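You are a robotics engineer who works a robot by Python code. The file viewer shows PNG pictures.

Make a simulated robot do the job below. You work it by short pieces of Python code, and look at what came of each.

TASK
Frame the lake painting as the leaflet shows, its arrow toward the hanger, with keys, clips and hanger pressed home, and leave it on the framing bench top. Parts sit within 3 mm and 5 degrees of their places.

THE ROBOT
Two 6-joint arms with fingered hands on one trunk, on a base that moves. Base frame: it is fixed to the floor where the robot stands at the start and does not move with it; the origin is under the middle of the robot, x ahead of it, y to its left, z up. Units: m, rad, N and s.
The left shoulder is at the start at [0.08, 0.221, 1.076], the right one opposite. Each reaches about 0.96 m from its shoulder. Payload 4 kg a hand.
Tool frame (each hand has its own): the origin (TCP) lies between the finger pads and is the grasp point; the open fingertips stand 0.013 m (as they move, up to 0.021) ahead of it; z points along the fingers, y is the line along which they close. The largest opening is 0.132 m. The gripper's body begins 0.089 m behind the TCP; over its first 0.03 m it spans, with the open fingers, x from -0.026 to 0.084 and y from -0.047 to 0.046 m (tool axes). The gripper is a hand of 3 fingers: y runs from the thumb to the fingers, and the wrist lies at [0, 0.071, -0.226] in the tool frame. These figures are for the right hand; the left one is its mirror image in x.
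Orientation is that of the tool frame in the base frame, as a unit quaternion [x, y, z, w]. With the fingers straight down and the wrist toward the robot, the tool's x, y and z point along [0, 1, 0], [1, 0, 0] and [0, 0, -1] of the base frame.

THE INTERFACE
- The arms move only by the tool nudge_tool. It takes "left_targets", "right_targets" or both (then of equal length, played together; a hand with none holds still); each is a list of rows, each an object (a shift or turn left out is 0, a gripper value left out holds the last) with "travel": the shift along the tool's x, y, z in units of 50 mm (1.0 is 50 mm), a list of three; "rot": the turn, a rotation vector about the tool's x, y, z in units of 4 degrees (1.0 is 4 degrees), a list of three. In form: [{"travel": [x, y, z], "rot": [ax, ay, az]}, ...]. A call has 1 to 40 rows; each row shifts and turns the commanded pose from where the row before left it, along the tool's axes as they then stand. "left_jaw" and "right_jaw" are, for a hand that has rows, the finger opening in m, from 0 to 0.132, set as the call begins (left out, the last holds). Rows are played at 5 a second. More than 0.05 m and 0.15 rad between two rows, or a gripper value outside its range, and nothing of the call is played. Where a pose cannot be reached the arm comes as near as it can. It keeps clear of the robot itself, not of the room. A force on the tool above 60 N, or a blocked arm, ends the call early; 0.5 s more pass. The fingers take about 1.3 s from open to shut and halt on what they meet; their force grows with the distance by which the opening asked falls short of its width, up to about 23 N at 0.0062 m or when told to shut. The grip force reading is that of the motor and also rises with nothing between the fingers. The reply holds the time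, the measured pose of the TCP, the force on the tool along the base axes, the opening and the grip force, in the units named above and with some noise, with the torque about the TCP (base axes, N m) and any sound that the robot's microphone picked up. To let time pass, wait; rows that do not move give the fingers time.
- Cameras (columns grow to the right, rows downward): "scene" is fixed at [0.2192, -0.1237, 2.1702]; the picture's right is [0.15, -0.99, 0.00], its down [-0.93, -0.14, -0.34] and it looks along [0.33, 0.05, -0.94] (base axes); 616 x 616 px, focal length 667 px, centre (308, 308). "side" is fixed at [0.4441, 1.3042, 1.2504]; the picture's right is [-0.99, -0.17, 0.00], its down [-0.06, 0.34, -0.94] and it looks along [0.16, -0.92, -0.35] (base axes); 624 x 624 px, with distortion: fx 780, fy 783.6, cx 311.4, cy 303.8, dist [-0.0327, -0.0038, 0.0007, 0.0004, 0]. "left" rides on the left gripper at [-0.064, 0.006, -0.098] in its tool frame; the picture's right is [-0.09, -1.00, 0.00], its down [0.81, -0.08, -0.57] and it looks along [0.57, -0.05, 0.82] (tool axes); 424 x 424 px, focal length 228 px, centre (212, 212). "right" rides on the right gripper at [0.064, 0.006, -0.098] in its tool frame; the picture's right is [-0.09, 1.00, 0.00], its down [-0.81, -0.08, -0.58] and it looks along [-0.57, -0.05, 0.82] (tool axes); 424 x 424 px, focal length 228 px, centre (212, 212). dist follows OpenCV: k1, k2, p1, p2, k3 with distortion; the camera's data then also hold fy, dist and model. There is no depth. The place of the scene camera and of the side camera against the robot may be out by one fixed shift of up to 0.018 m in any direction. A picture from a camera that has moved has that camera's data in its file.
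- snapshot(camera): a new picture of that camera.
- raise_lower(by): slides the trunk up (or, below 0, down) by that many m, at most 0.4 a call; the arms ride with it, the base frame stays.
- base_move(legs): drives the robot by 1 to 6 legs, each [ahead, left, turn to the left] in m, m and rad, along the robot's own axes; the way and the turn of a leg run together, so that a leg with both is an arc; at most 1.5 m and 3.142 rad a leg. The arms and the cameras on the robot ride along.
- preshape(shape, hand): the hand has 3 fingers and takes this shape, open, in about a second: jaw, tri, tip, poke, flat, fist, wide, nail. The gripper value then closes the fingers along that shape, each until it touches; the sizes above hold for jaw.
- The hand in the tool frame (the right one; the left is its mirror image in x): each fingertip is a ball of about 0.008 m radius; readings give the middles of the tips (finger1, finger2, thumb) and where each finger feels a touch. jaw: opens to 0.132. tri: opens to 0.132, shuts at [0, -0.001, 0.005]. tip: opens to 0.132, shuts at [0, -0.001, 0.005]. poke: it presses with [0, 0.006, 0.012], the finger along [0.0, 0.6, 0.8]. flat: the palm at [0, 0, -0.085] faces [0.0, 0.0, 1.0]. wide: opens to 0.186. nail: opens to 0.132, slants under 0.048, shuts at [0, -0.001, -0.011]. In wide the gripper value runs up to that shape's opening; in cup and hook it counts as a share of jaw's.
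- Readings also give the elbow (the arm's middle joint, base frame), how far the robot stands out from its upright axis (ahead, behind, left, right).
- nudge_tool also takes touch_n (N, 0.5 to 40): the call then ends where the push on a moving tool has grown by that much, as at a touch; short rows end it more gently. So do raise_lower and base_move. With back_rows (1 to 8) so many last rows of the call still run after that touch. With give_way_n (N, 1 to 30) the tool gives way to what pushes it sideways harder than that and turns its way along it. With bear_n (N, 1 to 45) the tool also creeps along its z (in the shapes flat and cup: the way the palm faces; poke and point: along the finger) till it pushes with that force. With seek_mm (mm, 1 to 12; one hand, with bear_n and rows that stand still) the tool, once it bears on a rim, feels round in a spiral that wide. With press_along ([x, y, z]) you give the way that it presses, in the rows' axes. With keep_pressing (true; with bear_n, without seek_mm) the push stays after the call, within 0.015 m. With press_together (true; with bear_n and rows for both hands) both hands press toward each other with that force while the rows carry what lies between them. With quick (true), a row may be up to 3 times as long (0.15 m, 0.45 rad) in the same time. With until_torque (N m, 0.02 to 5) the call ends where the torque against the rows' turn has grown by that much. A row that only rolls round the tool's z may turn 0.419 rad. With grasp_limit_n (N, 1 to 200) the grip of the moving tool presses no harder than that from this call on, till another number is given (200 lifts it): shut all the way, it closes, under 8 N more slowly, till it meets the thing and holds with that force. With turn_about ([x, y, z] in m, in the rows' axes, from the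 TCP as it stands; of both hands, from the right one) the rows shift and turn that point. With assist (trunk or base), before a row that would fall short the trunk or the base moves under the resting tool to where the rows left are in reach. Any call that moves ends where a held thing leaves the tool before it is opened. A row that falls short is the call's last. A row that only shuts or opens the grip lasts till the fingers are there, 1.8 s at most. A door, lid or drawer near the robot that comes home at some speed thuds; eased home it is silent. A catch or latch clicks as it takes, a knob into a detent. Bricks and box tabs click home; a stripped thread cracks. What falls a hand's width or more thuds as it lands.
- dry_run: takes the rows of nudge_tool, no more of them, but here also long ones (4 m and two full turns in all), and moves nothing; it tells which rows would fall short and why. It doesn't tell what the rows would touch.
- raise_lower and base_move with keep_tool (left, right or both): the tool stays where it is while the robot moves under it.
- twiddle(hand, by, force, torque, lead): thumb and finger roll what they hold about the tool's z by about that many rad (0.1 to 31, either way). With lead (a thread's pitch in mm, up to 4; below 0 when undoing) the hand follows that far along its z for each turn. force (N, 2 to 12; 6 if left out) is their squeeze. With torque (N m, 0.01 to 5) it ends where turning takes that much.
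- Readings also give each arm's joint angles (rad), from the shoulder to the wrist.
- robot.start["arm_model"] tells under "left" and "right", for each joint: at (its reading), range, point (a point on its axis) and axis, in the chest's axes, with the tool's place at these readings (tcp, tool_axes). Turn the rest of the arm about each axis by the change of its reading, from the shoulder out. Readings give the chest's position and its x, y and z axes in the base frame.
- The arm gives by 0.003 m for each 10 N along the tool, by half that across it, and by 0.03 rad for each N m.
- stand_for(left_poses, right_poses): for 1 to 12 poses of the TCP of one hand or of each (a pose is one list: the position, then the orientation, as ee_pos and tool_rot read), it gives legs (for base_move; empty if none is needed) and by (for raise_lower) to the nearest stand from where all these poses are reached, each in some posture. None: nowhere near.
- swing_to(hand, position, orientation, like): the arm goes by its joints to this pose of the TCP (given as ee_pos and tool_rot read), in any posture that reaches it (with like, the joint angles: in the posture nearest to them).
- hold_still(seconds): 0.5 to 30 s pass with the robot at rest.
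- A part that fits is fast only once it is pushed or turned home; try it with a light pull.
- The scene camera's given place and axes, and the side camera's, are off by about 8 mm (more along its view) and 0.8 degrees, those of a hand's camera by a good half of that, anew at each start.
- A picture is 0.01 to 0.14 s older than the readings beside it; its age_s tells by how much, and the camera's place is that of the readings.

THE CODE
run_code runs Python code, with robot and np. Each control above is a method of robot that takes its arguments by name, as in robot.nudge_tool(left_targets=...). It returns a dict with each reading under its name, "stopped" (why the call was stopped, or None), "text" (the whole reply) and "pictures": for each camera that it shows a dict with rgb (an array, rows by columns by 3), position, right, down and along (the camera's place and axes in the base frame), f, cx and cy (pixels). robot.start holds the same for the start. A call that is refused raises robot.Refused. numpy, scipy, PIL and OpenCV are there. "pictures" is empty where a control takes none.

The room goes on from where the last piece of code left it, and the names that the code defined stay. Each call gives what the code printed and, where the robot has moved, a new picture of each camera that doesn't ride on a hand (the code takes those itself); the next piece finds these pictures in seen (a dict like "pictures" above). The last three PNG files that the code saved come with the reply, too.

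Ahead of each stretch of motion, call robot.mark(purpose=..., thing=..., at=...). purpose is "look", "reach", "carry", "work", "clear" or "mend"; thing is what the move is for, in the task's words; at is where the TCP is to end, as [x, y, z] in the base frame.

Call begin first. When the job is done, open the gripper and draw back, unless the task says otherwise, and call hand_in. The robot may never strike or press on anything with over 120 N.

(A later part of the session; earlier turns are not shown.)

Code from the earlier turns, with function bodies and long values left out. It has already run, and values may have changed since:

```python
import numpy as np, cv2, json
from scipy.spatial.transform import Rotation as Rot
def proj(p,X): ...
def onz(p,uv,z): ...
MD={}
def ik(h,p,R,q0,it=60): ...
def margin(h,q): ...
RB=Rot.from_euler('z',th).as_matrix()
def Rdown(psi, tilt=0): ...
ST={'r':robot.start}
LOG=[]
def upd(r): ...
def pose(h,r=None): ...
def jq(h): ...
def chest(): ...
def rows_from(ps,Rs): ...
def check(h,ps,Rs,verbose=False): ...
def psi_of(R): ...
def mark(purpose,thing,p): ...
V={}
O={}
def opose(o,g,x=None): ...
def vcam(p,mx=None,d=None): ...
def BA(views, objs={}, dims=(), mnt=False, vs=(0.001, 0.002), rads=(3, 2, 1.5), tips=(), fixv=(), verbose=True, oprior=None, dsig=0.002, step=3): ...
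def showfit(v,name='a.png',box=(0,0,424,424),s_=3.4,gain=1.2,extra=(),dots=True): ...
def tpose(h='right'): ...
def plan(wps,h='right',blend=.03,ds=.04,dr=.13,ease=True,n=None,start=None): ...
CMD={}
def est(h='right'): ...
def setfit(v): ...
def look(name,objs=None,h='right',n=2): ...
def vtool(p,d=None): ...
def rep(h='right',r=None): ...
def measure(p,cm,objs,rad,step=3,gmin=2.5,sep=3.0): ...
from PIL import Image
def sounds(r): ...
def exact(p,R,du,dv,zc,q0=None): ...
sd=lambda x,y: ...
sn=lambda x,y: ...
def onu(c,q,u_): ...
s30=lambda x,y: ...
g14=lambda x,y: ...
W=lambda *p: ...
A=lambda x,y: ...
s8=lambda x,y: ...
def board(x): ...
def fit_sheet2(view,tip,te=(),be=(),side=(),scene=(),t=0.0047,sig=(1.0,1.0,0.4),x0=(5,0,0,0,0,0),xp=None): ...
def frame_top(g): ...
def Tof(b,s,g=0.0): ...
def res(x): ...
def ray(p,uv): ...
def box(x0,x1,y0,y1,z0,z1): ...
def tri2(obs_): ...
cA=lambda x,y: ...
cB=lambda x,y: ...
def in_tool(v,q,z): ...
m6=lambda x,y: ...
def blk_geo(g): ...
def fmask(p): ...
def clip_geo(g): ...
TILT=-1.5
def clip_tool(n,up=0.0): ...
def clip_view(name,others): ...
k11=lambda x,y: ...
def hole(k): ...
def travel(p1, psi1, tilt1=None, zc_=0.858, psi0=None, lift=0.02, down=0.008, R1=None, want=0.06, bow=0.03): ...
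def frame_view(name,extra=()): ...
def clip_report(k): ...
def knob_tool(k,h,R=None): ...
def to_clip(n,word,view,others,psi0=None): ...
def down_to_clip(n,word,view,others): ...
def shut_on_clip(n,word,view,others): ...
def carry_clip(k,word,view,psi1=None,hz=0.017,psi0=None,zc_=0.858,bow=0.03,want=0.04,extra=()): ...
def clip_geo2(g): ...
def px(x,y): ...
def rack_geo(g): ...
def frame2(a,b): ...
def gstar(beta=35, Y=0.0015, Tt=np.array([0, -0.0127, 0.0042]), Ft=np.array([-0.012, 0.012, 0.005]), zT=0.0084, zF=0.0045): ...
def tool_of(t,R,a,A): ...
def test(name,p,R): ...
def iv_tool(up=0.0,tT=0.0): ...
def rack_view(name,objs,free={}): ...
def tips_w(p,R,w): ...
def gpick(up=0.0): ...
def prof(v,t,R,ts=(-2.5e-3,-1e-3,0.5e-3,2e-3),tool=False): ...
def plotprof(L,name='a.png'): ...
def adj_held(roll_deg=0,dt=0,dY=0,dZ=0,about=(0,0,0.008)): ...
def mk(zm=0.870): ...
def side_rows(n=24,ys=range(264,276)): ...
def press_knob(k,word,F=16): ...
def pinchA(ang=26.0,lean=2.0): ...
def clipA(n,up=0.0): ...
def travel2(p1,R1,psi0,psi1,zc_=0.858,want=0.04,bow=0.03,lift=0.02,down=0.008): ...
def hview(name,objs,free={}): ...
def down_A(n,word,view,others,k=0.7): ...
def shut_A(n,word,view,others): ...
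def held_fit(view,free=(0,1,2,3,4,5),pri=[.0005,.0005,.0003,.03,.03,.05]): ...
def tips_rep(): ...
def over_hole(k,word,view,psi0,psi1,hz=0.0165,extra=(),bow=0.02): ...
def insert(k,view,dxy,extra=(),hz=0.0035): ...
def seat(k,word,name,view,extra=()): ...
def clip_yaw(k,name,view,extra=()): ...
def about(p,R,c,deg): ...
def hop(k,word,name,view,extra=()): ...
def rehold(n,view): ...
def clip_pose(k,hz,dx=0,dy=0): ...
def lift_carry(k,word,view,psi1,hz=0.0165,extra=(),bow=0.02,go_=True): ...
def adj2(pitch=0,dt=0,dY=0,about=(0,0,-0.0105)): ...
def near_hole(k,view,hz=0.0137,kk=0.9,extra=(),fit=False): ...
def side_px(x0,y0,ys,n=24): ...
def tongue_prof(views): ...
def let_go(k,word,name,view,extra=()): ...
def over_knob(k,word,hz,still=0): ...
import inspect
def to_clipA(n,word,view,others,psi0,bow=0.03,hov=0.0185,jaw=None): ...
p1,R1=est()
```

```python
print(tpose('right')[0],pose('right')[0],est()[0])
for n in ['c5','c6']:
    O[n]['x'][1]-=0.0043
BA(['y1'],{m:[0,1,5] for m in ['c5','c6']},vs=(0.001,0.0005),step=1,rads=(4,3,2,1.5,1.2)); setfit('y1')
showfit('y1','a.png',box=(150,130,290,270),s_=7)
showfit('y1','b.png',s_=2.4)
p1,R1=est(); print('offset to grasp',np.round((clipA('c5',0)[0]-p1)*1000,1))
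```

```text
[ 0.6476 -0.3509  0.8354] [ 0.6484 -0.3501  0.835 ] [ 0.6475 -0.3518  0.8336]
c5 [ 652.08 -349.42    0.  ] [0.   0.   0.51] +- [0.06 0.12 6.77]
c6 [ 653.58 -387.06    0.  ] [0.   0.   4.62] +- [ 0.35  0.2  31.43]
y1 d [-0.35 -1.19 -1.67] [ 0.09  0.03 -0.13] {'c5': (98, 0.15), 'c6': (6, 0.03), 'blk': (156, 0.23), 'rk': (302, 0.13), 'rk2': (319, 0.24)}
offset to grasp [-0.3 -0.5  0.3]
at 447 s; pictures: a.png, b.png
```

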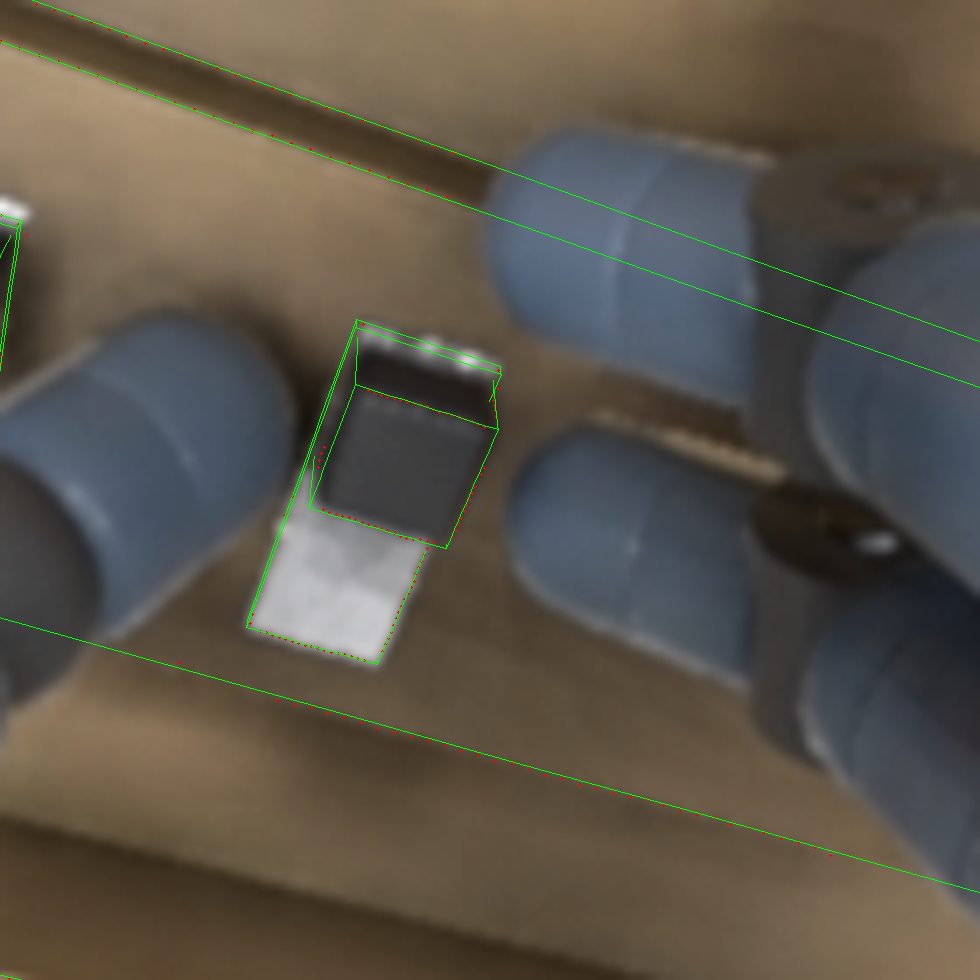

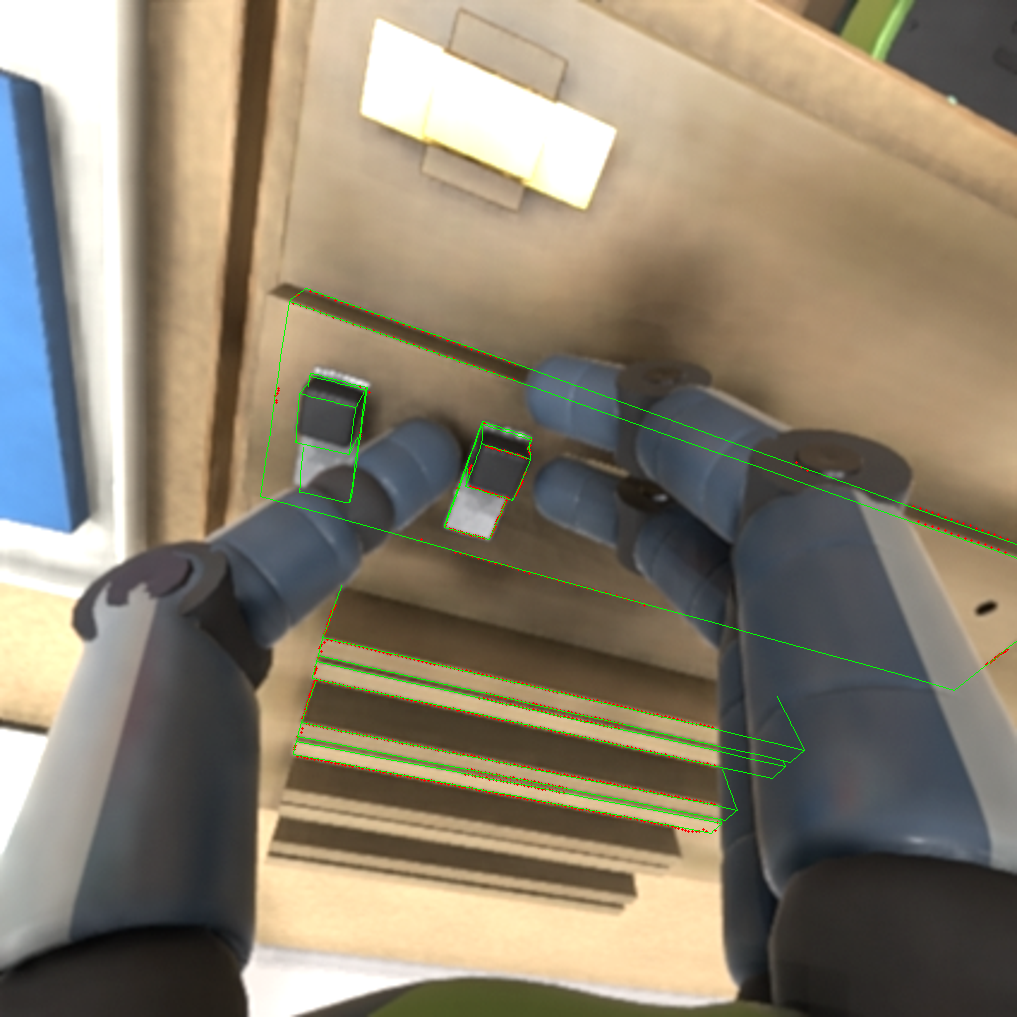

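```python
shut_A('c5','clip 5','y2',['c6'])
rehold('c5','y2')
```

```text
t 449.0 right p [ 0.6486 -0.3502  0.8349] psi 116.2 F [-0.2  0.1  0.2] w 0.0064 grip 5.1 stopped None
    {'right_touch': [None, [-0.0075, 0.0064, 0.0065], [-0.0037, -0.0034, 0.0034]]}
[[0.012, 0.0065, 0.0038], [-0.0119, 0.0135, 0.0053], [0.0008, -0.01, 0.0032]]
y2 d [ 0.05 -0.25 -0.87] [ 0.05  0.02 -0.14] {'c5': (41, 0.33), 'c6': (10, 0.93), 'blk': (163, 0.26), 'rk': (208, 0.1), 'rk2': (244, 0.23)}
c5 [ 651.92 -349.21    0.  ] [-1.21 -0.92 -1.51] +- [ 0.08  0.33 26.13  5.74 18.81]
y2 d [ 0.03 -0.34 -0.84] [ 0.06  0.02 -0.13] {'c5': (62, 0.17), 'c6': (13, 0.54), 'blk': (171, 0.25), 'rk': (283, 0.1), 'rk2': (312, 0.22)}
clip moved [-0.15  0.21  0.   -1.21 -0.92 -2.02]
in hand [-5.2   0.27 12.21]
tips [[-17.7, -2.6, 9.2], [0.2, 14.7, 7.2], [-0.2, -12.0, 8.8]] touch [None, [-0.5, 6.4, 5.9], [0.8, -4.1, 8.7]]
in hand [-5.23  0.34 12.22] [ 0.   -0.99 -1.86]
at 449 s; pictures: scene, side, a.png
```

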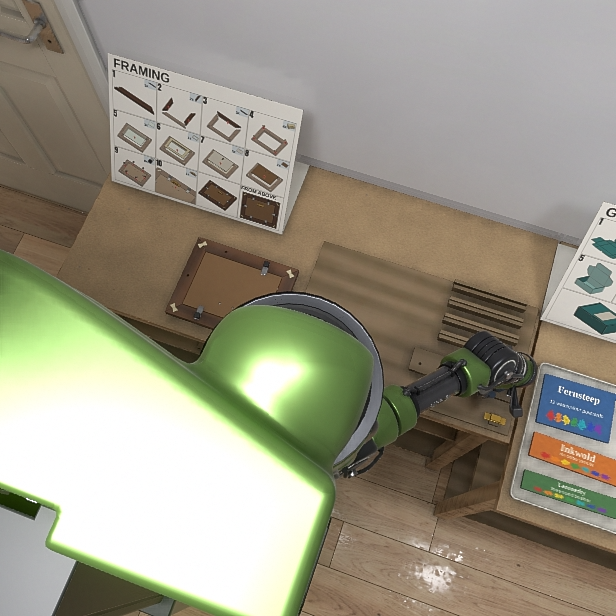

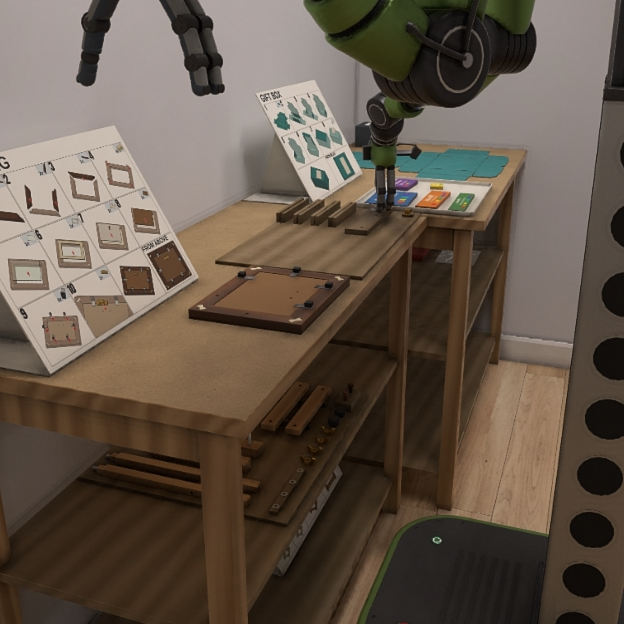

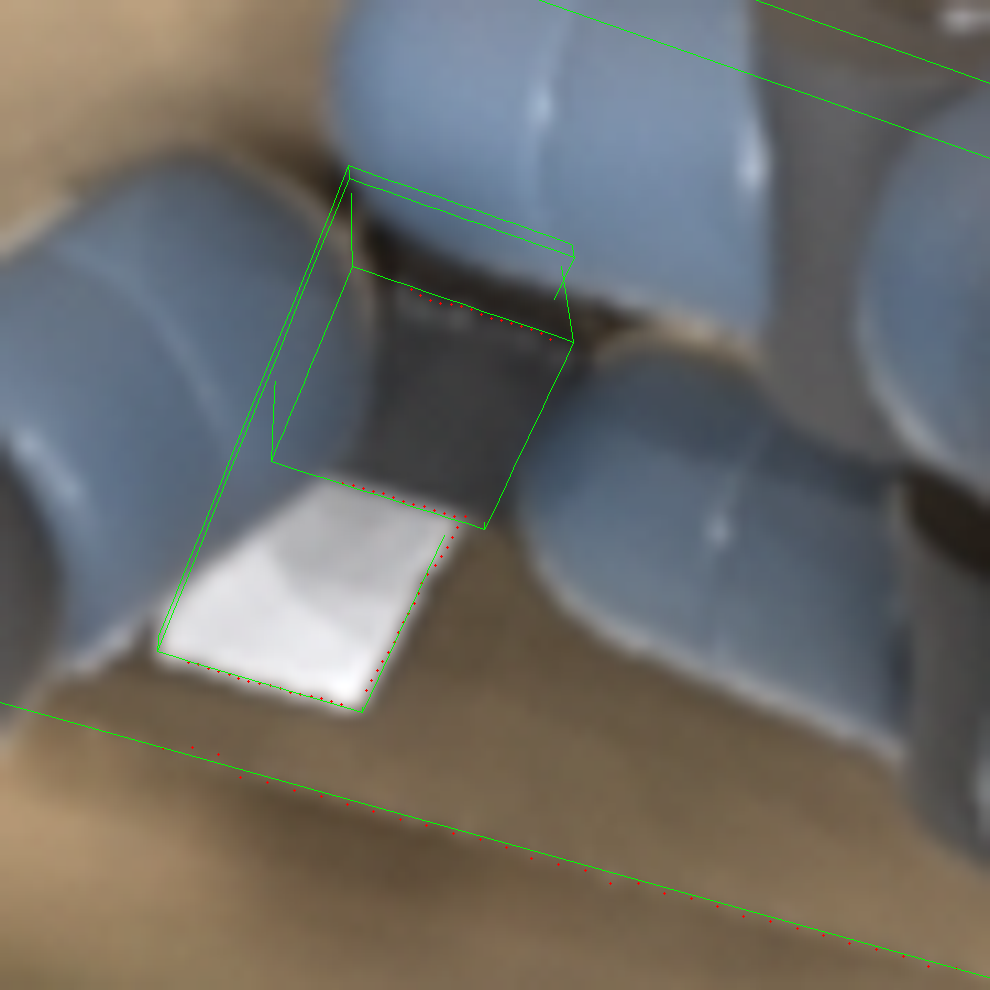

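```python
print(list(V.keys()))
from PIL import ImageDraw
def crop_at(v,P,half=45,s_=5,gain=1.0):
    p=V[v]; c=np.ravel(proj(vcam(p),np.array(P)[None])); x,y=int(round(c[0])),int(round(c[1]))
    im=Image.fromarray(np.clip(np.asarray(p['rgb']).astype(float)*gain,0,255).astype(np.uint8)).crop((x-half,y-half,x+half,y+half)).resize((2*half*s_,2*half*s_),Image.BICUBIC)
    ImageDraw.Draw(im).text((4,4),v+' %d %d'%(x-half,y-half),fill=(255,0,0)); return im
PH=np.array([0.59,-0.37,0.822])
ok=[]
for v,p in V.items():
    try:
        cm=vcam(p); c=np.ravel(proj(cm,PH[None]))
        tp,tR=vtool(p)
        if 15<c[0]<410 and 10<c[1]<410 and np.linalg.norm(tp-PH)<0.3: ok.append(v); print(v,c.round(),np.round(tp,3),round(psi_of(tR)))
    except Exception as e: pass
```

```text
['a0', 'l0', 'a1', 'a2', 'a3', 'a4', 'b0', 'b1', 'b2', 'b3', 'c0', 'c1', 'd0', 'd1', 'd2', 'd3', 'e0', 'e1', 'e2', 'f0', 'f1', 'f2', 'g0', 'g1', 'h0', 'h1', 'h2', 'h3', 'h4', 'i0', 'j0', 'j1', 'j2', 'k0', 'k1', 'k2', 'k3', 'k4', 'k5', 'm0', 'm1', 'm2', 'm3', 'm4', 'm5', 'n0', 'n1', 'n2', 'n3', 'n4', 'n5', 'n6', 'n7', 'n8', 'n9', 'o0', 'o1', 'o2', 'o3', 'o4', 'o5', 'p0', 'p1', 'p2', 'p3', 'q0', 'q1', 'q2', 'q3', 'q4', 'q5', 'r0', 's0', 's1', 's2', 's3', 's4', 's5', 's6', 's7', 's8', 't0', 't1', 't2', 't3', 't4', 't5', 't6', 't7', 't8', 'p4', 'p5', 'b4', 'b5', 'b6', 'b7', 'b8', 'b9', 'b10', 'u0', 'u1', 'u2', 'u3', 'u4', 'u5', 'u6', 'u7', 'u8', 'u9', 'v0', 'v1', 'v2', 'v3', 'v4', 'v5', 'v6', 'v7', 'v8', 'v9', 'v10', 'v11', 'v12', 'v13', 'v14', 'v15', 'v16', 'v17', 'v18', 'v19', 'v20', 'v21', 'v22', 'w0', 'w1', 'w2', 'w3', 'w4', 'w5', 'w6', 'w7', 'w7b', 'w8', 'w9', 'w10', 'w11', 'w12', 'w13', 'w14', 'w15', 'x0', 'x1', 'x2', 'x3', 'x4', 'x5', 'x6', 'x7', 'x8', 'x9', 'x10', 'x11', 'x12', 'y0', 'y1', 'y2']
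p0 [ 74. 212.] [ 0.727 -0.297  0.954] 0
p1 [ 90. 213.] [ 0.727 -0.295  0.934] 0
s1 [ 29. 209.] [ 0.807 -0.297  0.956] 0
s2 [ 25. 216.] [ 0.806 -0.296  0.933] 0
s3 [ 30. 207.] [ 0.805 -0.296  0.961] 0
t0 [ 53. 210.] [ 0.766 -0.297  0.954] 0
t1 [ 60. 213.] [ 0.768 -0.294  0.935] 0
u0 [167. 331.] [ 0.651 -0.196  0.847] 0
u1 [166. 344.] [ 0.65  -0.196  0.834] 0
u2 [165. 341.] [ 0.652 -0.196  0.834] 0
u3 [166. 340.] [ 0.651 -0.196  0.834] 0
u4 [171. 318.] [ 0.65  -0.196  0.858] 0
v0 [163. 303.] [ 0.648 -0.235  0.85 ] 0
v1 [154. 320.] [ 0.653 -0.235  0.833] 0
v2 [157. 320.] [ 0.651 -0.234  0.834] 0
v3 [162. 310.] [ 0.652 -0.219  0.855] 0
v4 [162. 308.] [ 0.652 -0.22   0.855] 0
v8 [ 23. 207.] [ 0.647 -0.249  0.853] 57
v9 [349. 313.] [ 0.729 -0.22   0.849] -79
v10 [350. 317.] [ 0.728 -0.221  0.845] -79
v11 [350. 317.] [ 0.728 -0.221  0.845] -79
v12 [343. 301.] [ 0.728 -0.221  0.862] -79
v13 [ 72. 200.] [ 0.725 -0.209  0.852] 16
v14 [ 66. 211.] [ 0.724 -0.209  0.836] 16
v15 [ 66. 211.] [ 0.724 -0.21   0.836] 16
v16 [ 76. 190.] [ 0.724 -0.209  0.863] 16
y0 [212.  51.] [ 0.646 -0.352  0.852] 117
y1 [212.  45.] [ 0.648 -0.352  0.834] 116
y2 [211.  44.] [ 0.648 -0.352  0.833] 116
at 449 s; pictures: none, as the robot has not moved
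```

```python
vs_=['p1','t1','u1','v1','v3','v10','v14','v16','y1']
ims=[crop_at(v,PH,half=45 if v!='y1' else 62,s_=5).resize((450,450)) for v in vs_]
M=Image.new('RGB',(1350,1350))
for i,im in enumerate(ims): M.paste(im,((i%3)*450,(i//3)*450))
M.save('a.png')
p=V['y1']; Image.fromarray(np.asarray(p['rgb']).astype(np.uint8)).crop((140,0,270,100)).resize((1300,1000),Image.BICUBIC).save('b.png')
```

```text
at 449 s; pictures: a.png, b.png
```

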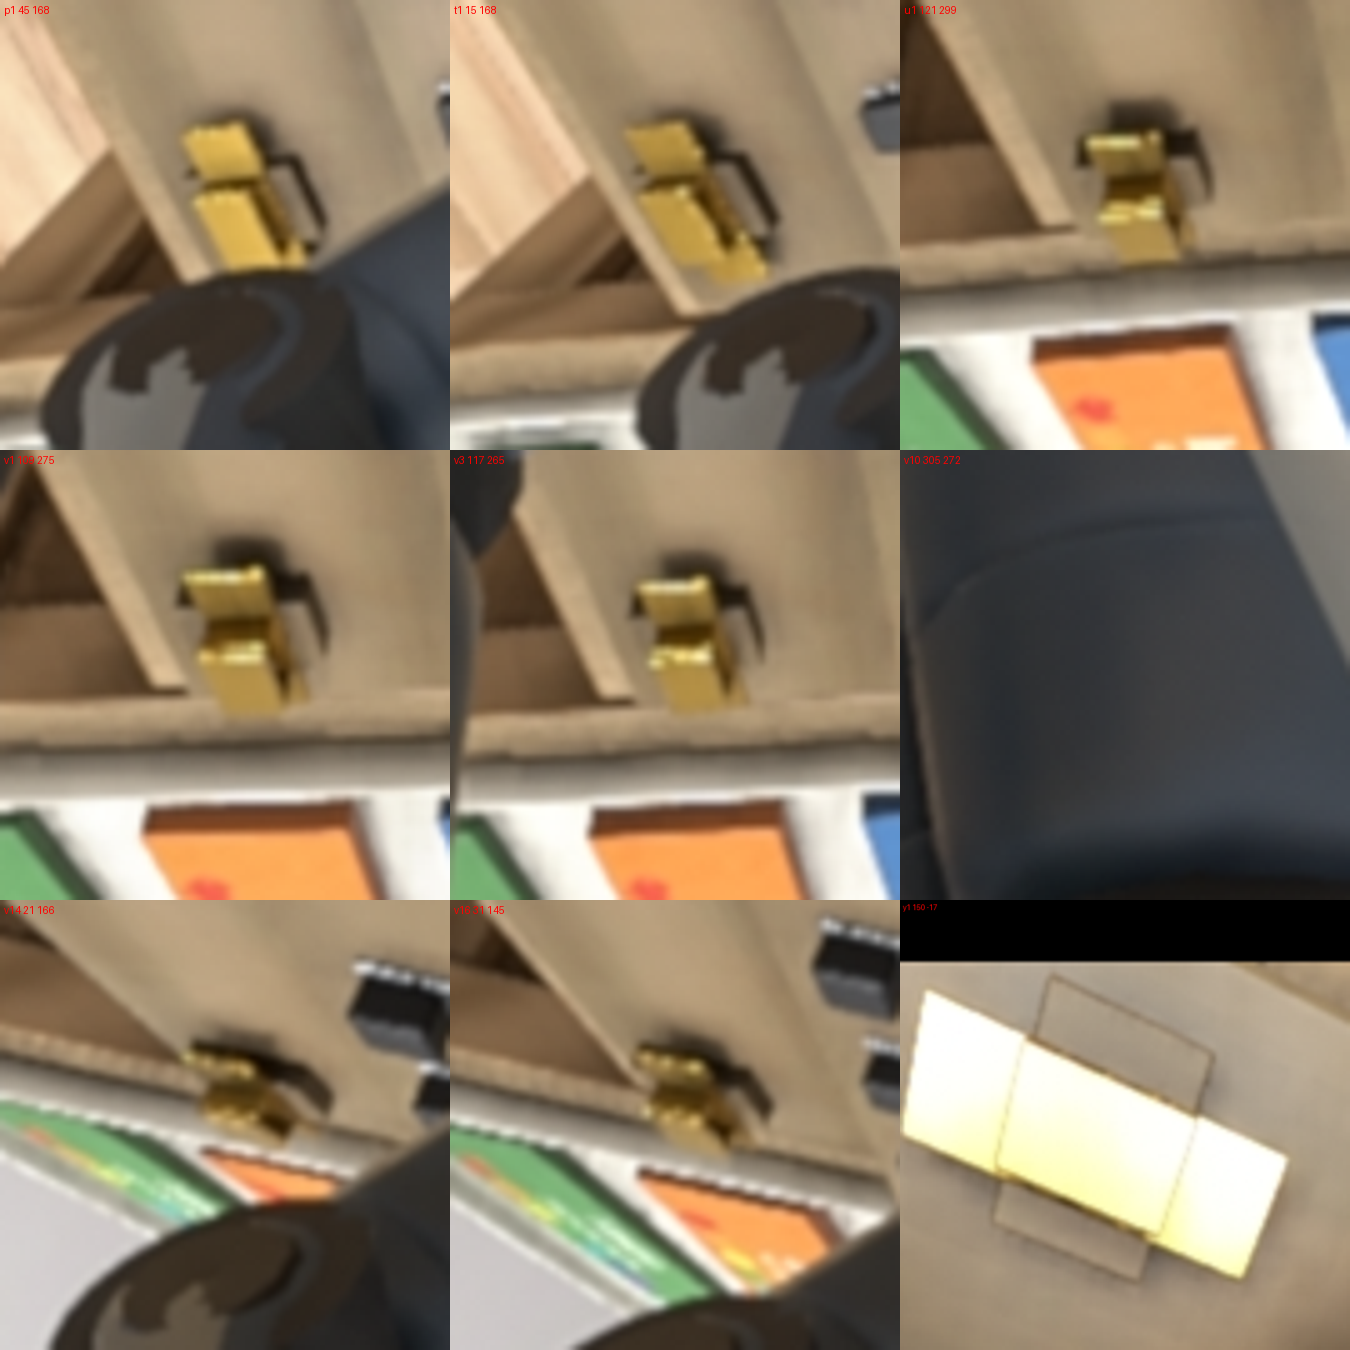

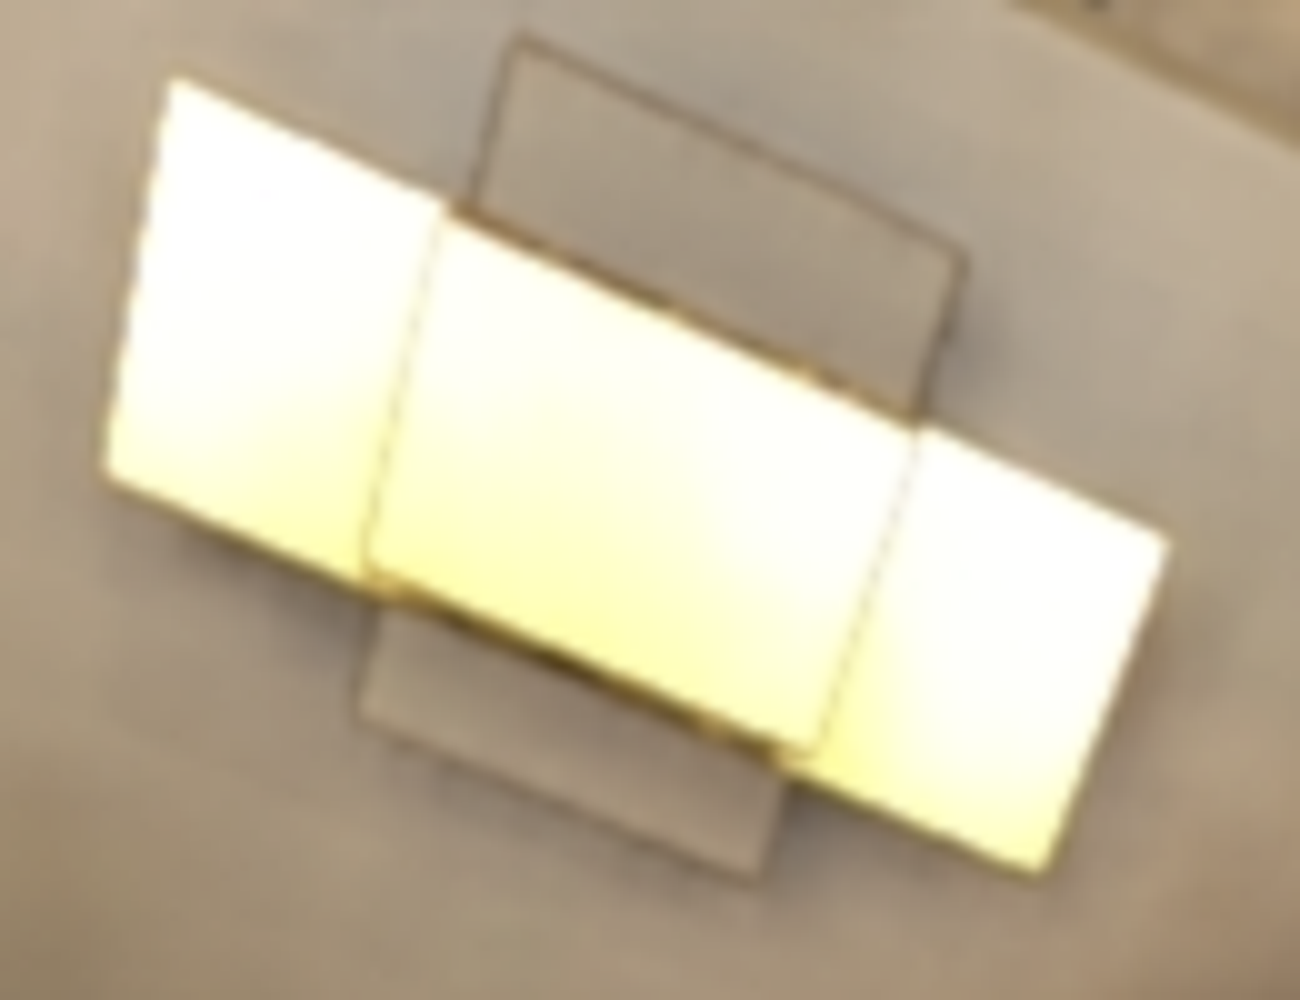

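```python
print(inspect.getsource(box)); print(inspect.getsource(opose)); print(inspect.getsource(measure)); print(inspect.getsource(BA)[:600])
cm=vcam(V['y1'])
pts={'A':(172,78),'B':(1168,542),'C':(1042,874),'D':(106,470),'m1':(447,208),'m2':(915,432),'m3':(815,757),'m4':(365,566),'h1':(518,35),'h2':(968,255),'h3':(760,886),'h4':(355,712)}
for z in (0.8137,0.822):
    print(z,{k:np.round(onz(cm,(140+a/10,b/10),z)[:2]*1000,1).tolist() for k,(a,b) in pts.items()})
print(cm['position'])
```

```text
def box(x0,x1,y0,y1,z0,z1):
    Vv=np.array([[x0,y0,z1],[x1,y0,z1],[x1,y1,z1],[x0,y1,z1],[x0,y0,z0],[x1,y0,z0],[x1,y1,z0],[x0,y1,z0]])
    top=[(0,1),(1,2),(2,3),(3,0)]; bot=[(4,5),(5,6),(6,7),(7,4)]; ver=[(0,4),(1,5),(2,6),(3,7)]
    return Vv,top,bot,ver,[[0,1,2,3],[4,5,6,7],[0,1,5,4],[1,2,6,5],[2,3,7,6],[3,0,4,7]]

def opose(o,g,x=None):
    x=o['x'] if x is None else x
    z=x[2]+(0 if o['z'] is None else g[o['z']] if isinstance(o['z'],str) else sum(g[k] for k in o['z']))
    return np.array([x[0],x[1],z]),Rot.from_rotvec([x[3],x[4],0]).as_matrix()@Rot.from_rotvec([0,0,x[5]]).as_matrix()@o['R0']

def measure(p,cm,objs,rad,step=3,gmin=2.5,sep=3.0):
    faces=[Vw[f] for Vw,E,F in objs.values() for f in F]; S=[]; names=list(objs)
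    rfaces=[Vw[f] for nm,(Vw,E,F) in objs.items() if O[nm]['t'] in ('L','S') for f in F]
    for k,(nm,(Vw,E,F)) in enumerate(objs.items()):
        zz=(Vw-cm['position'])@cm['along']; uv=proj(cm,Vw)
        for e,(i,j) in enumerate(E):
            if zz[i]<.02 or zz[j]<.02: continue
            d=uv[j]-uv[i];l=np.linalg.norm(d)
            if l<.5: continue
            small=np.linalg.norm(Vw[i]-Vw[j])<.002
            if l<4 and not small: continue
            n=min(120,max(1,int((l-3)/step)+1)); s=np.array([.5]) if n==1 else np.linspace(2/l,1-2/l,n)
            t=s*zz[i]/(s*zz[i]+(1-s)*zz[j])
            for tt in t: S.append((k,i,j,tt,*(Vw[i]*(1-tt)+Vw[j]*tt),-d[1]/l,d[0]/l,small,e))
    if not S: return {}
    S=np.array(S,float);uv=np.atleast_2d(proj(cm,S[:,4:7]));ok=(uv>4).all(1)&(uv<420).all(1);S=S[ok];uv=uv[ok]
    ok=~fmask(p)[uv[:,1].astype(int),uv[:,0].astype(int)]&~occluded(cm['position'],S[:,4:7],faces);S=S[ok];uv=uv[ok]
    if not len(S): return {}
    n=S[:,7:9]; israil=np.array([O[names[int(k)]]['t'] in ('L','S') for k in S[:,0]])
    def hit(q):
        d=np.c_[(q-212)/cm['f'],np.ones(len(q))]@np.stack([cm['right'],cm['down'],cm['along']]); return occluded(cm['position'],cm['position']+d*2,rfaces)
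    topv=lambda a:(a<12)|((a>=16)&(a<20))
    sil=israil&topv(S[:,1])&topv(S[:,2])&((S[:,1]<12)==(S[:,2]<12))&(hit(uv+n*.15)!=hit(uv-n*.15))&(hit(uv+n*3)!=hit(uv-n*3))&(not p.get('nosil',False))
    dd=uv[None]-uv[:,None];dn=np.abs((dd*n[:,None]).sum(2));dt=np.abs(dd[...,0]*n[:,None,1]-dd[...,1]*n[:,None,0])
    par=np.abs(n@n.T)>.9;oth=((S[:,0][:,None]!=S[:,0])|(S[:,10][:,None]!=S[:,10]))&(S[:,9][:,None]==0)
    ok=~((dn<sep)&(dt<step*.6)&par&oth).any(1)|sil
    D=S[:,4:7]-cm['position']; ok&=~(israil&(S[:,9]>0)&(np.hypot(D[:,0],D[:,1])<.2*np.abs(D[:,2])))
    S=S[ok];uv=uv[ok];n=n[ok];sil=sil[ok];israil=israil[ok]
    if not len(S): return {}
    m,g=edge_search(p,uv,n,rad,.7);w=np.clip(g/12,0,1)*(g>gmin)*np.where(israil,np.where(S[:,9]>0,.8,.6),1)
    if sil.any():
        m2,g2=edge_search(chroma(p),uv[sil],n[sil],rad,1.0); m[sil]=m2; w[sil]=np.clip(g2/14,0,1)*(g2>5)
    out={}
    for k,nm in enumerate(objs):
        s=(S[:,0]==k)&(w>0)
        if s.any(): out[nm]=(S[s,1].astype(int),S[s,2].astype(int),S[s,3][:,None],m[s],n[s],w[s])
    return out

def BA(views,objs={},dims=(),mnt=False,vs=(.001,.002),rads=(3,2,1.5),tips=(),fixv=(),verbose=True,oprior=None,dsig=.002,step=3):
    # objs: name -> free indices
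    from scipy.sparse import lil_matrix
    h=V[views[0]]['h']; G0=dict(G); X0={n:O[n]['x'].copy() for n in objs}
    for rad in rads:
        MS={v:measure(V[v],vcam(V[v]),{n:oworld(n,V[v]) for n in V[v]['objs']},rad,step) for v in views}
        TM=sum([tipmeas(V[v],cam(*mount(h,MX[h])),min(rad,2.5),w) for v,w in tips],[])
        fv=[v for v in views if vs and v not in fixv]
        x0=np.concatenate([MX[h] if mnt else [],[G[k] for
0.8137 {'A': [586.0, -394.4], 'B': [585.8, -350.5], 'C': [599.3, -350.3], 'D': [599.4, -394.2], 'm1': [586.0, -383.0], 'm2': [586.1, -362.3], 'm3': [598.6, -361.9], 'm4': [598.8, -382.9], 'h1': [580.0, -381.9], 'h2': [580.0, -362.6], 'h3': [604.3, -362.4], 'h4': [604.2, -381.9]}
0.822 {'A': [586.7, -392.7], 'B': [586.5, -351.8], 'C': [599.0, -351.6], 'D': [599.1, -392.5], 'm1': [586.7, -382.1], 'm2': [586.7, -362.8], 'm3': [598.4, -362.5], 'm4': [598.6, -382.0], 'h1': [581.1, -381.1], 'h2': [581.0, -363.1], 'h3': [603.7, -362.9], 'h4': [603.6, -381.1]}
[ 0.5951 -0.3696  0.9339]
at 449 s; pictures: none, as the robot has not moved
```

```python
YAWPRE=-4.0
print(chest()[0],TILT)
tests={'L':clip_pose('L',0.003),'FL':clip_pose('FL',0.003),'c6':clipA('c6',0),'hp':(np.array([0.5925,-0.372,0.826]),Rdown(0,0)),'hq':(np.array([0.638,0.2326,0.829]),Rdown(0,0)),'hq+':(np.array([0.638,0.2326,0.86]),Rdown(0,0)),'hp180':(np.array([0.5925,-0.372,0.826]),Rdown(180,0)),'hq180':(np.array([0.638,0.2326,0.829]),Rdown(180,0))}
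q00={'c6':jq('right')}
for du,dv,zc in [(0,0.09,1.55),(0,0.12,1.57),(0,0.12,1.55),(0,0.14,1.57),(0,0.14,1.59),(0.02,0.12,1.57),(0,0.16,1.58)]:
    s=''
    for k,(p,R) in tests.items():
        best=None
        for q0 in (None,jq('right'),np.array([1.0,0.5,0.9,-0.2,-1.5,1.0]),np.array([1.0,0.5,0.9,0.5,-1.0,-2.0])):
            q,e=exact(p,R,du,dv,zc,q0)
            m=margin('right',q).min() if e<1e-3 else -e*100
            if best is None or m>best[0]: best=(m,q)
        s+=' %s %.2f(j%d)'%(k,best[0],np.argmin(margin('right',best[1])))
    print(du,dv,zc,s)
print(MD['right']['rng'])
```

```text
[0.2632 0.1787 1.5703] -1.5
0 0.09 1.55  L 0.23(j4) FL 0.71(j4) c6 0.07(j5) hp -0.67(j2) hq 0.09(j4) hq+ -0.01(j4) hp180 0.71(j0) hq180 0.83(j5)
0 0.12 1.57  L 0.27(j4) FL 0.72(j4) c6 0.06(j5) hp -3.96(j2) hq 0.13(j4) hq+ 0.02(j4) hp180 0.53(j2) hq180 0.78(j5)
0 0.12 1.55  L 0.16(j4) FL 0.66(j4) c6 0.02(j5) hp -2.44(j4) hq 0.06(j4) hq+ -0.04(j4) hp180 0.68(j0) hq180 0.74(j5)
0 0.14 1.57  L 0.23(j4) FL 0.69(j4) c6 0.12(j5) hp -5.25(j2) hq 0.11(j4) hq+ 0.01(j4) hp180 -0.16(j5) hq180 0.71(j5)
0 0.14 1.59  L 0.36(j4) FL 0.66(j2) c6 -1.99(j5) hp -6.78(j2) hq 0.18(j4) hq+ 0.07(j4) hp180 -1.88(j5) hq180 0.76(j5)
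0.02 0.12 1.57  L 0.22(j4) FL 0.71(j4) c6 -0.03(j5) hp -2.92(j2) hq 0.12(j4) hq+ 0.02(j4) hp180 0.60(j2) hq180 0.84(j5)
0 0.16 1.58  L 0.25(j4) FL 0.69(j4) c6 -2.05(j5) hp -7.13(j2) hq 0.13(j4) hq+ 0.03(j4) hp180 -2.38(j5) hq180 0.65(j5)
[[-1.8675  1.8675]
 [-1.1519  2.1642]
 [ 0.0349  2.5656]
 [-2.8623  2.8623]
 [-2.0071  2.0071]
 [-3.002   3.002 ]]
at 449 s; pictures: none, as the robot has not moved
```

```python
print(jq('right'))
def seq(p,R,du,dv,zc,q0,n=8):
    q=q0
    for s in np.linspace(0,1,n): q,e=exact(p,R,du*s,dv*s,1.5703+(zc-1.5703)*s,q)
    return q,e
for du,dv,zc in [(0,0.07,1.57),(0,0.08,1.57),(0,0.09,1.57),(0,0.10,1.57),(0,0.11,1.57),(0,0.12,1.57),(0,0.09,1.56),(0,0.08,1.55),(0,0.07,1.55),(0,0.06,1.54)]:
    q,e=seq(*clipA('c6',0),du,dv,zc,jq('right'))
    s='c6 %s e%.4f '%(q.round(2),e)
    for k in ('L','FL','hq','hq+'):
        q,e=exact(*tests[k],du,dv,zc); s+=' %s %s e%.4f'%(k,margin('right',q)[[2,4]].round(2),e)
    print(du,dv,zc,s)
```

```text
[ 0.705  0.051  1.225 -0.443 -0.684 -2.484]
0 0.07 1.57 c6 [ 0.9   0.31  0.87 -0.22 -0.52 -2.87] e0.0000  L [-0.04  0.57] e0.0082 FL [0.65 0.82] e0.0000 hq [0.96 0.18] e0.0000 hq+ [1.12 0.07] e0.0000
0 0.08 1.57 c6 [ 0.91  0.34  0.82 -0.21 -0.5  -2.88] e0.0000  L [0.25 0.42] e0.0037 FL [0.68 0.8 ] e0.0000 hq [0.98 0.17] e0.0000 hq+ [1.14 0.06] e0.0000
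0 0.09 1.57 c6 [ 0.93  0.38  0.77 -0.2  -0.48 -2.9 ] e0.0000  L [0.26 0.42] e0.0000 FL [0.71 0.78] e0.0000 hq [1.   0.16] e0.0000 hq+ [1.15 0.05] e0.0000
0 0.1 1.57 c6 [ 0.94  0.41  0.71 -0.19 -0.45 -2.92] e0.0000  L [0.41 0.34] e0.0000 FL [0.74 0.76] e0.0000 hq [1.02 0.15] e0.0000 hq+ [1.17 0.04] e0.0000
0 0.11 1.57 c6 [ 0.95  0.45  0.64 -0.19 -0.42 -2.93] e0.0000  L [0.49 0.3 ] e0.0000 FL [0.76 0.74] e0.0000 hq [1.04 0.14] e0.0000 hq+ [1.19 0.03] e0.0000
0 0.12 1.57 c6 [ 0.96  0.5   0.56 -0.18 -0.39 -2.94] e0.0000  L [0.56 0.27] e0.0000 FL [0.78 0.72] e0.0000 hq [1.05 0.13] e0.0000 hq+ [1.2  0.02] e0.0000
0 0.09 1.56 c6 [ 0.93  0.35  0.84 -0.19 -0.52 -2.92] e0.0000  L [0.47 0.3 ] e0.0000 FL [0.78 0.74] e0.0000 hq [1.05 0.12] e0.0000 hq+ [1.2  0.02] e0.0000
0 0.08 1.55 c6 [ 0.91  0.31  0.95 -0.18 -0.58 -2.92] e0.0000  L [0.51 0.26] e0.0000 FL [0.83 0.73] e0.0000 hq [1.08 0.1 ] e0.0000 hq+ [ 1.22 -0.  ] e0.0000
0 0.07 1.55 c6 [ 0.9   0.28  0.99 -0.19 -0.6  -2.9 ] e0.0000  L [0.43 0.3 ] e0.0000 FL [0.8  0.75] e0.0000 hq [1.06 0.11] e0.0000 hq+ [1.2  0.01] e0.0000
0 0.06 1.54 c6 [ 0.89  0.24  1.07 -0.2  -0.65 -2.89] e0.0000  L [0.47 0.27] e0.0000 FL [0.84 0.73] e0.0000 hq [1.09 0.09] e0.0000 hq+ [ 1.23 -0.01] e0.0000
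at 449 s; pictures: none, as the robot has not moved
```

```python
def ik_at(p,R,du,dv,zc,yaw,q0):
    c,C=chest(); b=np.array(ST['r'].get('base position',[0,0,0]))
    # base axis about 0.08 behind the chest point
    ax=c-C@np.array([0,0,0]); Rr=Rot.from_rotvec([0,0,yaw]).as_matrix()
    c2=c+np.array([du,dv,zc-c[2]]); C2=Rr@C
    return ik('right',C2.T@(p-c2),C2.T@R,q0)
print([k for k in ST['r'].keys()])
print(ST['r']['chest axes'],RB)
tests['c6h']=clipA('c6',0.022); tests['hpm']=(np.array([0.5925,-0.372,0.826]),Rdown(180,0)); tests['hpm+']=(np.array([0.5925,-0.372,0.858]),Rdown(180,0))
qc=np.array([0.94,0.41,0.71,-0.19,-0.45,-2.9]); qh=np.array([0.94,0.41,0.71,0.3,-0.5,2.0]); qd=np.array([0.4,0.5,0.9,-0.2,-1.9,-0.4])
for du,dv,zc,yaw in [(0,.10,1.57,0),(-0.02,.11,1.57,0),(0.02,.09,1.57,0),(0,.10,1.57,0.15),(0,.10,1.57,-0.15),(-0.03,.10,1.57,0.15),(0.03,.10,1.57,-0.15)]:
    s=''
    for k,q0 in (('c6',qc),('c6h',qc),('L',qd),('FL',qd),('hq',qd),('hq+',qd),('hpm',qh),('hpm+',qh)):
        q,e=ik_at(*tests[k],du,dv,zc,yaw,q0); m=margin('right',q); s+=' %s %.2f(j%d)%s'%(k,m.min(),m.argmin(),'!' if e>1e-3 else '')
    print(du,dv,zc,yaw,s,q.round(2))
```

```text
['stopped', 'text', 'time', 'left_ee_pos', 'left_tool_rot', 'left_wrist_force', 'left_mean force', 'left_torque', 'left_width', 'left_finger_force', 'left_shape', 'left_fingertips', 'left_joint angles', 'left_elbow', 'right_ee_pos', 'right_tool_rot', 'right_wrist_force', 'right_mean force', 'right_torque', 'right_width', 'right_finger_force', 'right_shape', 'right_fingertips', 'right_touch', 'right_joint angles', 'right_elbow', "right joints allow a turn about the tool's z of", 'trunk travel left (down, up)', 'robot x, y, heading', 'stands out', 'chest position', 'chest axes', 'pictures']
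[[0.9832, -0.1823, -0.0015], [0.1823, 0.9832, -0.0001], [0.0015, -0.0002, 1.0]] [[ 0.9839  0.1788  0.    ]
 [-0.1788  0.9839 -0.    ]
 [-0.      0.      1.    ]]
0 0.1 1.57 0  c6 0.09(j5) c6h 0.05(j5) L 0.34(j4) FL 0.74(j2) hq 0.15(j4) hq+ 0.04(j4) hpm 0.69(j2) hpm+ 0.70(j0) [ 1.17  0.32  0.94  0.74 -1.07  1.67]
-0.02 0.11 1.57 0  c6 0.18(j5) c6h 0.10(j5) L 0.18(j2)! FL 0.62(j2) hq 0.15(j4) hq+ 0.04(j4) hpm 0.54(j2) hpm+ 0.73(j0) [ 1.14  0.38  0.84  0.75 -1.03  1.66]
0.02 0.09 1.57 0  c6 0.02(j5) c6h 0.00(j5) L 0.29(j4) FL 0.76(j4) hq 0.15(j4) hq+ 0.05(j4) hpm 0.67(j0) hpm+ 0.67(j0) [ 1.2   0.26  1.02  0.73 -1.11  1.66]
0 0.1 1.57 0.15  c6 -0.07(j5) c6h -0.08(j5) L 0.21(j4) FL 0.71(j4) hq 0.12(j4) hq+ 0.02(j4) hpm 0.48(j0) hpm+ 0.48(j0) [ 1.39  0.32  0.93  0.74 -1.12  1.61]
0 0.1 1.57 -0.15  c6 0.25(j5) c6h 0.18(j5) L -0.08(j2)! FL 0.39(j2) hq 0.19(j4) hq+ 0.07(j4) hpm 0.64(j2) hpm+ 0.87(j2) [ 0.94  0.34  0.9   0.74 -1.02  1.72]
-0.03 0.1 1.57 0.15  c6 0.06(j5) c6h 0.02(j5) L 0.28(j4) FL 0.73(j4) hq 0.13(j4) hq+ 0.03(j4) hpm 0.53(j0) hpm+ 0.53(j0) [ 1.33  0.36  0.87  0.75 -1.07  1.64]
0.03 0.1 1.57 -0.15  c6 0.12(j5) c6h 0.08(j5) L 0.18(j2) FL 0.69(j2) hq 0.16(j4) hq+ 0.05(j4) hpm 0.73(j2) hpm+ 0.87(j0) [ 1.    0.29  0.97  0.73 -1.07  1.69]
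at 449 s; pictures: none, as the robot has not moved
```

```python
SH=np.array([-0.005,0.107,0])
p0,R0=est(); p,R=clip_pose('L',0.0255); p=p-SH
up=[p0+[0,0,s] for s in (0,0.0015,0.004,0.008,0.013,0.019,0.022)]
w=travel2(p,R,116,26,bow=0.02,zc_=0.857)[1:]
ps,Rs=plan(w,'right',0.005,0.04,0.14,True,None,start=(up[-1],R0))
ps=up[:-1]+list(ps); Rs=[R0]*(len(up)-1)+list(Rs)
m,e=check('right',ps,Rs); print(p,psi_of(R),len(ps))
assert m>=0 and e<0.002
rows=rows_from(ps,Rs); assert len(rows)<=40
mark('carry','clip 5 to its hole in the left rail',clip_pose('L',0.004)[0])
r=upd(robot.nudge_tool(right_targets=rows))
if not r['stopped']: CMD[('right',len(LOG))]=(ps[-1],Rs[-1])
rep(); print(sounds(r)); print(r['right_fingertips'],r.get('right_touch'),r['robot x, y, heading'],r['stands out'])
frame_view('y3',['Ch']); showfit('y3','a.png',s_=2.4,extra=['k1','k2','k3','k4'])
```

```text
extra lean 0 margins [0.63 0.94 0.61 0.32 0.12 0.05]
check right rows 23 min margins [1.16 1.08 0.66 2.15 0.05 0.47] ik err 0.0000 max dq 0.23 end q [-0.64  0.46  0.69  0.18 -1.82  0.19]
[0.6777 0.2348 0.8535] 23.69892546539628 24
t 454.3 right p [0.6777 0.238  0.8545] psi 23.8 F [ 0.1  1.  -0.5] w 0.0052 grip 5.0 stopped None
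    {'right_touch': [None, [-0.0096, 0.0078, 0.0051], [-0.0038, -0.0039, 0.0046]]}
[]
[[0.011, 0.0047, 0.0033], [-0.0118, 0.0125, 0.0045], [0.0001, -0.0096, 0.0039]] [None, [-0.0096, 0.0078, 0.0051], [-0.0038, -0.0039, 0.0046]] [0.2904, 0.1271, -0.184] [0.55, 0.29, 0.585, 0.319]
y3 d [-0.38  1.32  1.04] [-0.02 -0.01  0.01] {'F': (447, 0.21)}
at 454 s; pictures: scene, side, a.png
```

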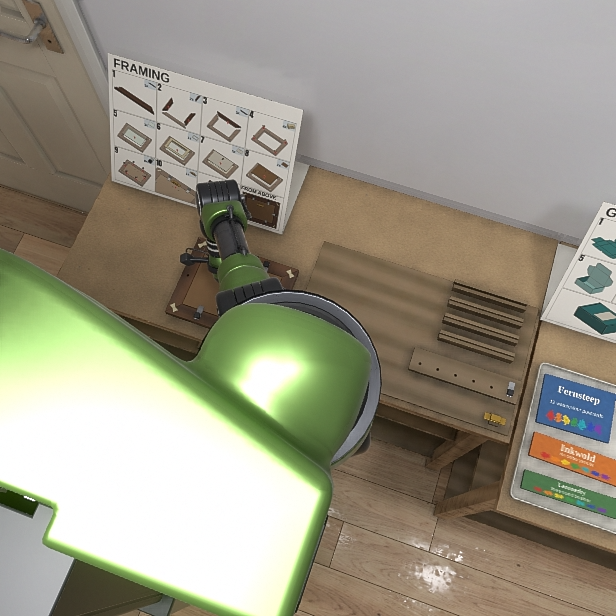

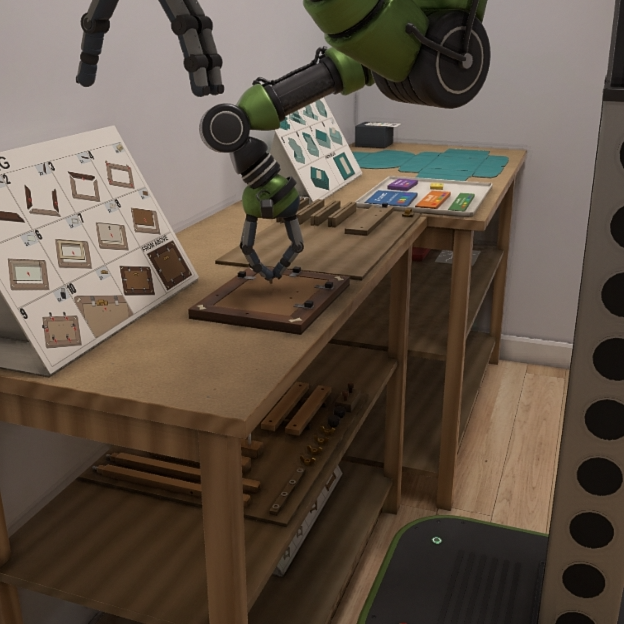

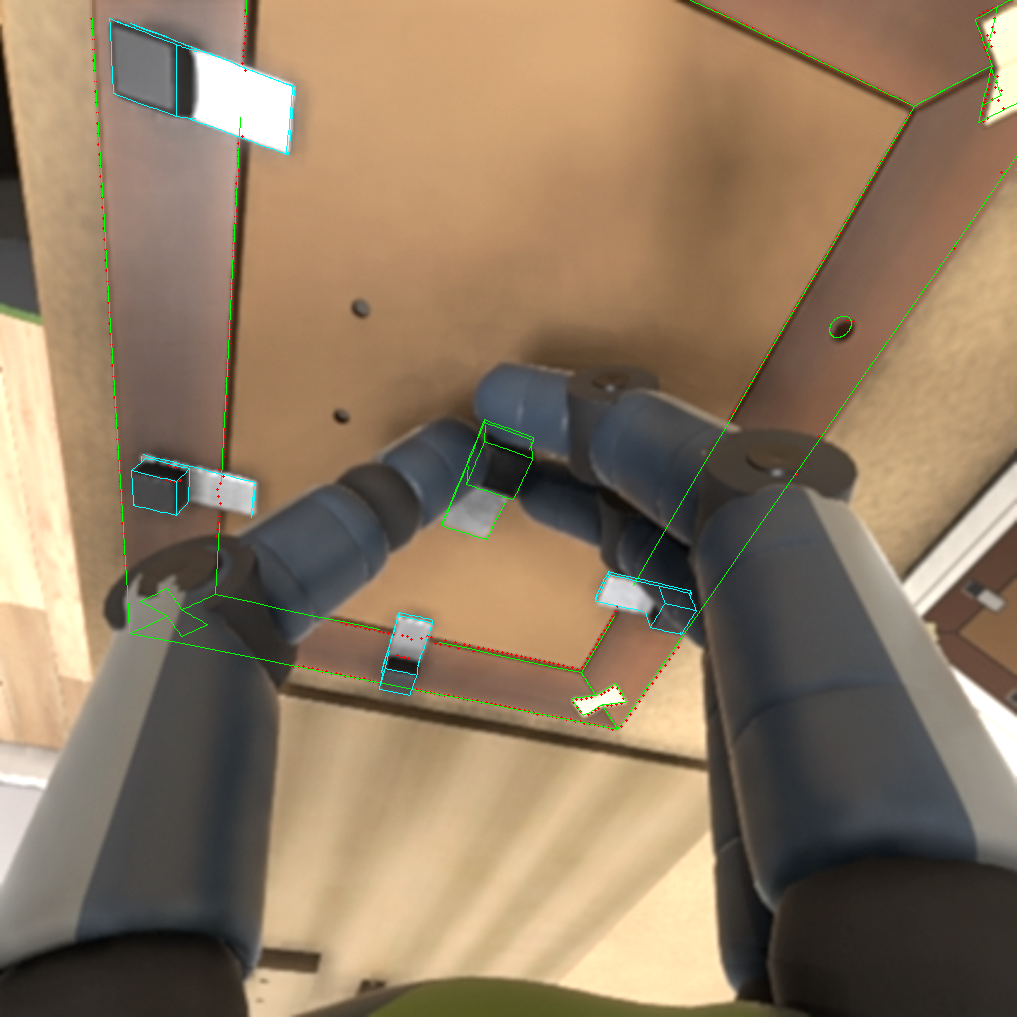

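```python
p0,R0=est(); p,R=clip_pose('L',0.0255); d=p-p0; d[2]=0; print(d)
c0,C0=chest(); hd=ST['r']['robot x, y, heading'][2]
db=RB@d; leg=[float(np.cos(hd)*db[0]+np.sin(hd)*db[1]),float(-np.sin(hd)*db[0]+np.cos(hd)*db[1]),0.0]; print(leg)
assert abs(leg[0])<0.012 and 0.09<leg[1]<0.115
mark('carry','clip 5 to its hole in the left rail',clip_pose('L',0.004)[0])
r=upd(robot.base_move(legs=[leg])); rep(); print(r['robot x, y, heading'],chest()[0]-c0,sounds(r)); print(r['right_fingertips'],r.get('right_touch'))
look('y4',['F'],n=4); V['y4']['tight']=True
BA(['y4'],{},vs=(0.002,0.001),step=2,rads=(6,4,3,2,1.5)); setfit('y4'); V['y4']['objs']=['F','Ch']
showfit('y4','a.png',s_=2.4,extra=['k1','k2','k3','k4']); clip_report('L')
```

```text
[-0.004   0.1047  0.    ]
[-0.004469044884316436, 0.10465293619834395, 0.0]
t 456.5 right p [0.6741 0.3389 0.8539] psi 23.7 F [-0.7 -0.2 -0.4] w 0.0052 grip 5.3 stopped None
    {'right_touch': [None, [-0.0088, 0.0072, 0.0053], [-0.0035, -0.0037, 0.0055]]}
[0.2983, 0.2292, -0.184] [-0.004   0.1013 -0.0006] []
[[0.011, 0.0047, 0.0033], [-0.0118, 0.0125, 0.0045], [0.0001, -0.0096, 0.0039]] [None, [-0.0088, 0.0072, 0.0053], [-0.0035, -0.0037, 0.0055]]
y4 d [0.55 0.55 0.4 ] [0.11 0.06 0.03] {'F': (597, 0.36)}
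clip origin rel hole mm [ 1.99 -0.17 25.83] pin tip [ 1.96 -0.23 14.83] rot [-0.3  0.1 -4. ]
at 456 s; pictures: scene, side, a.png
```

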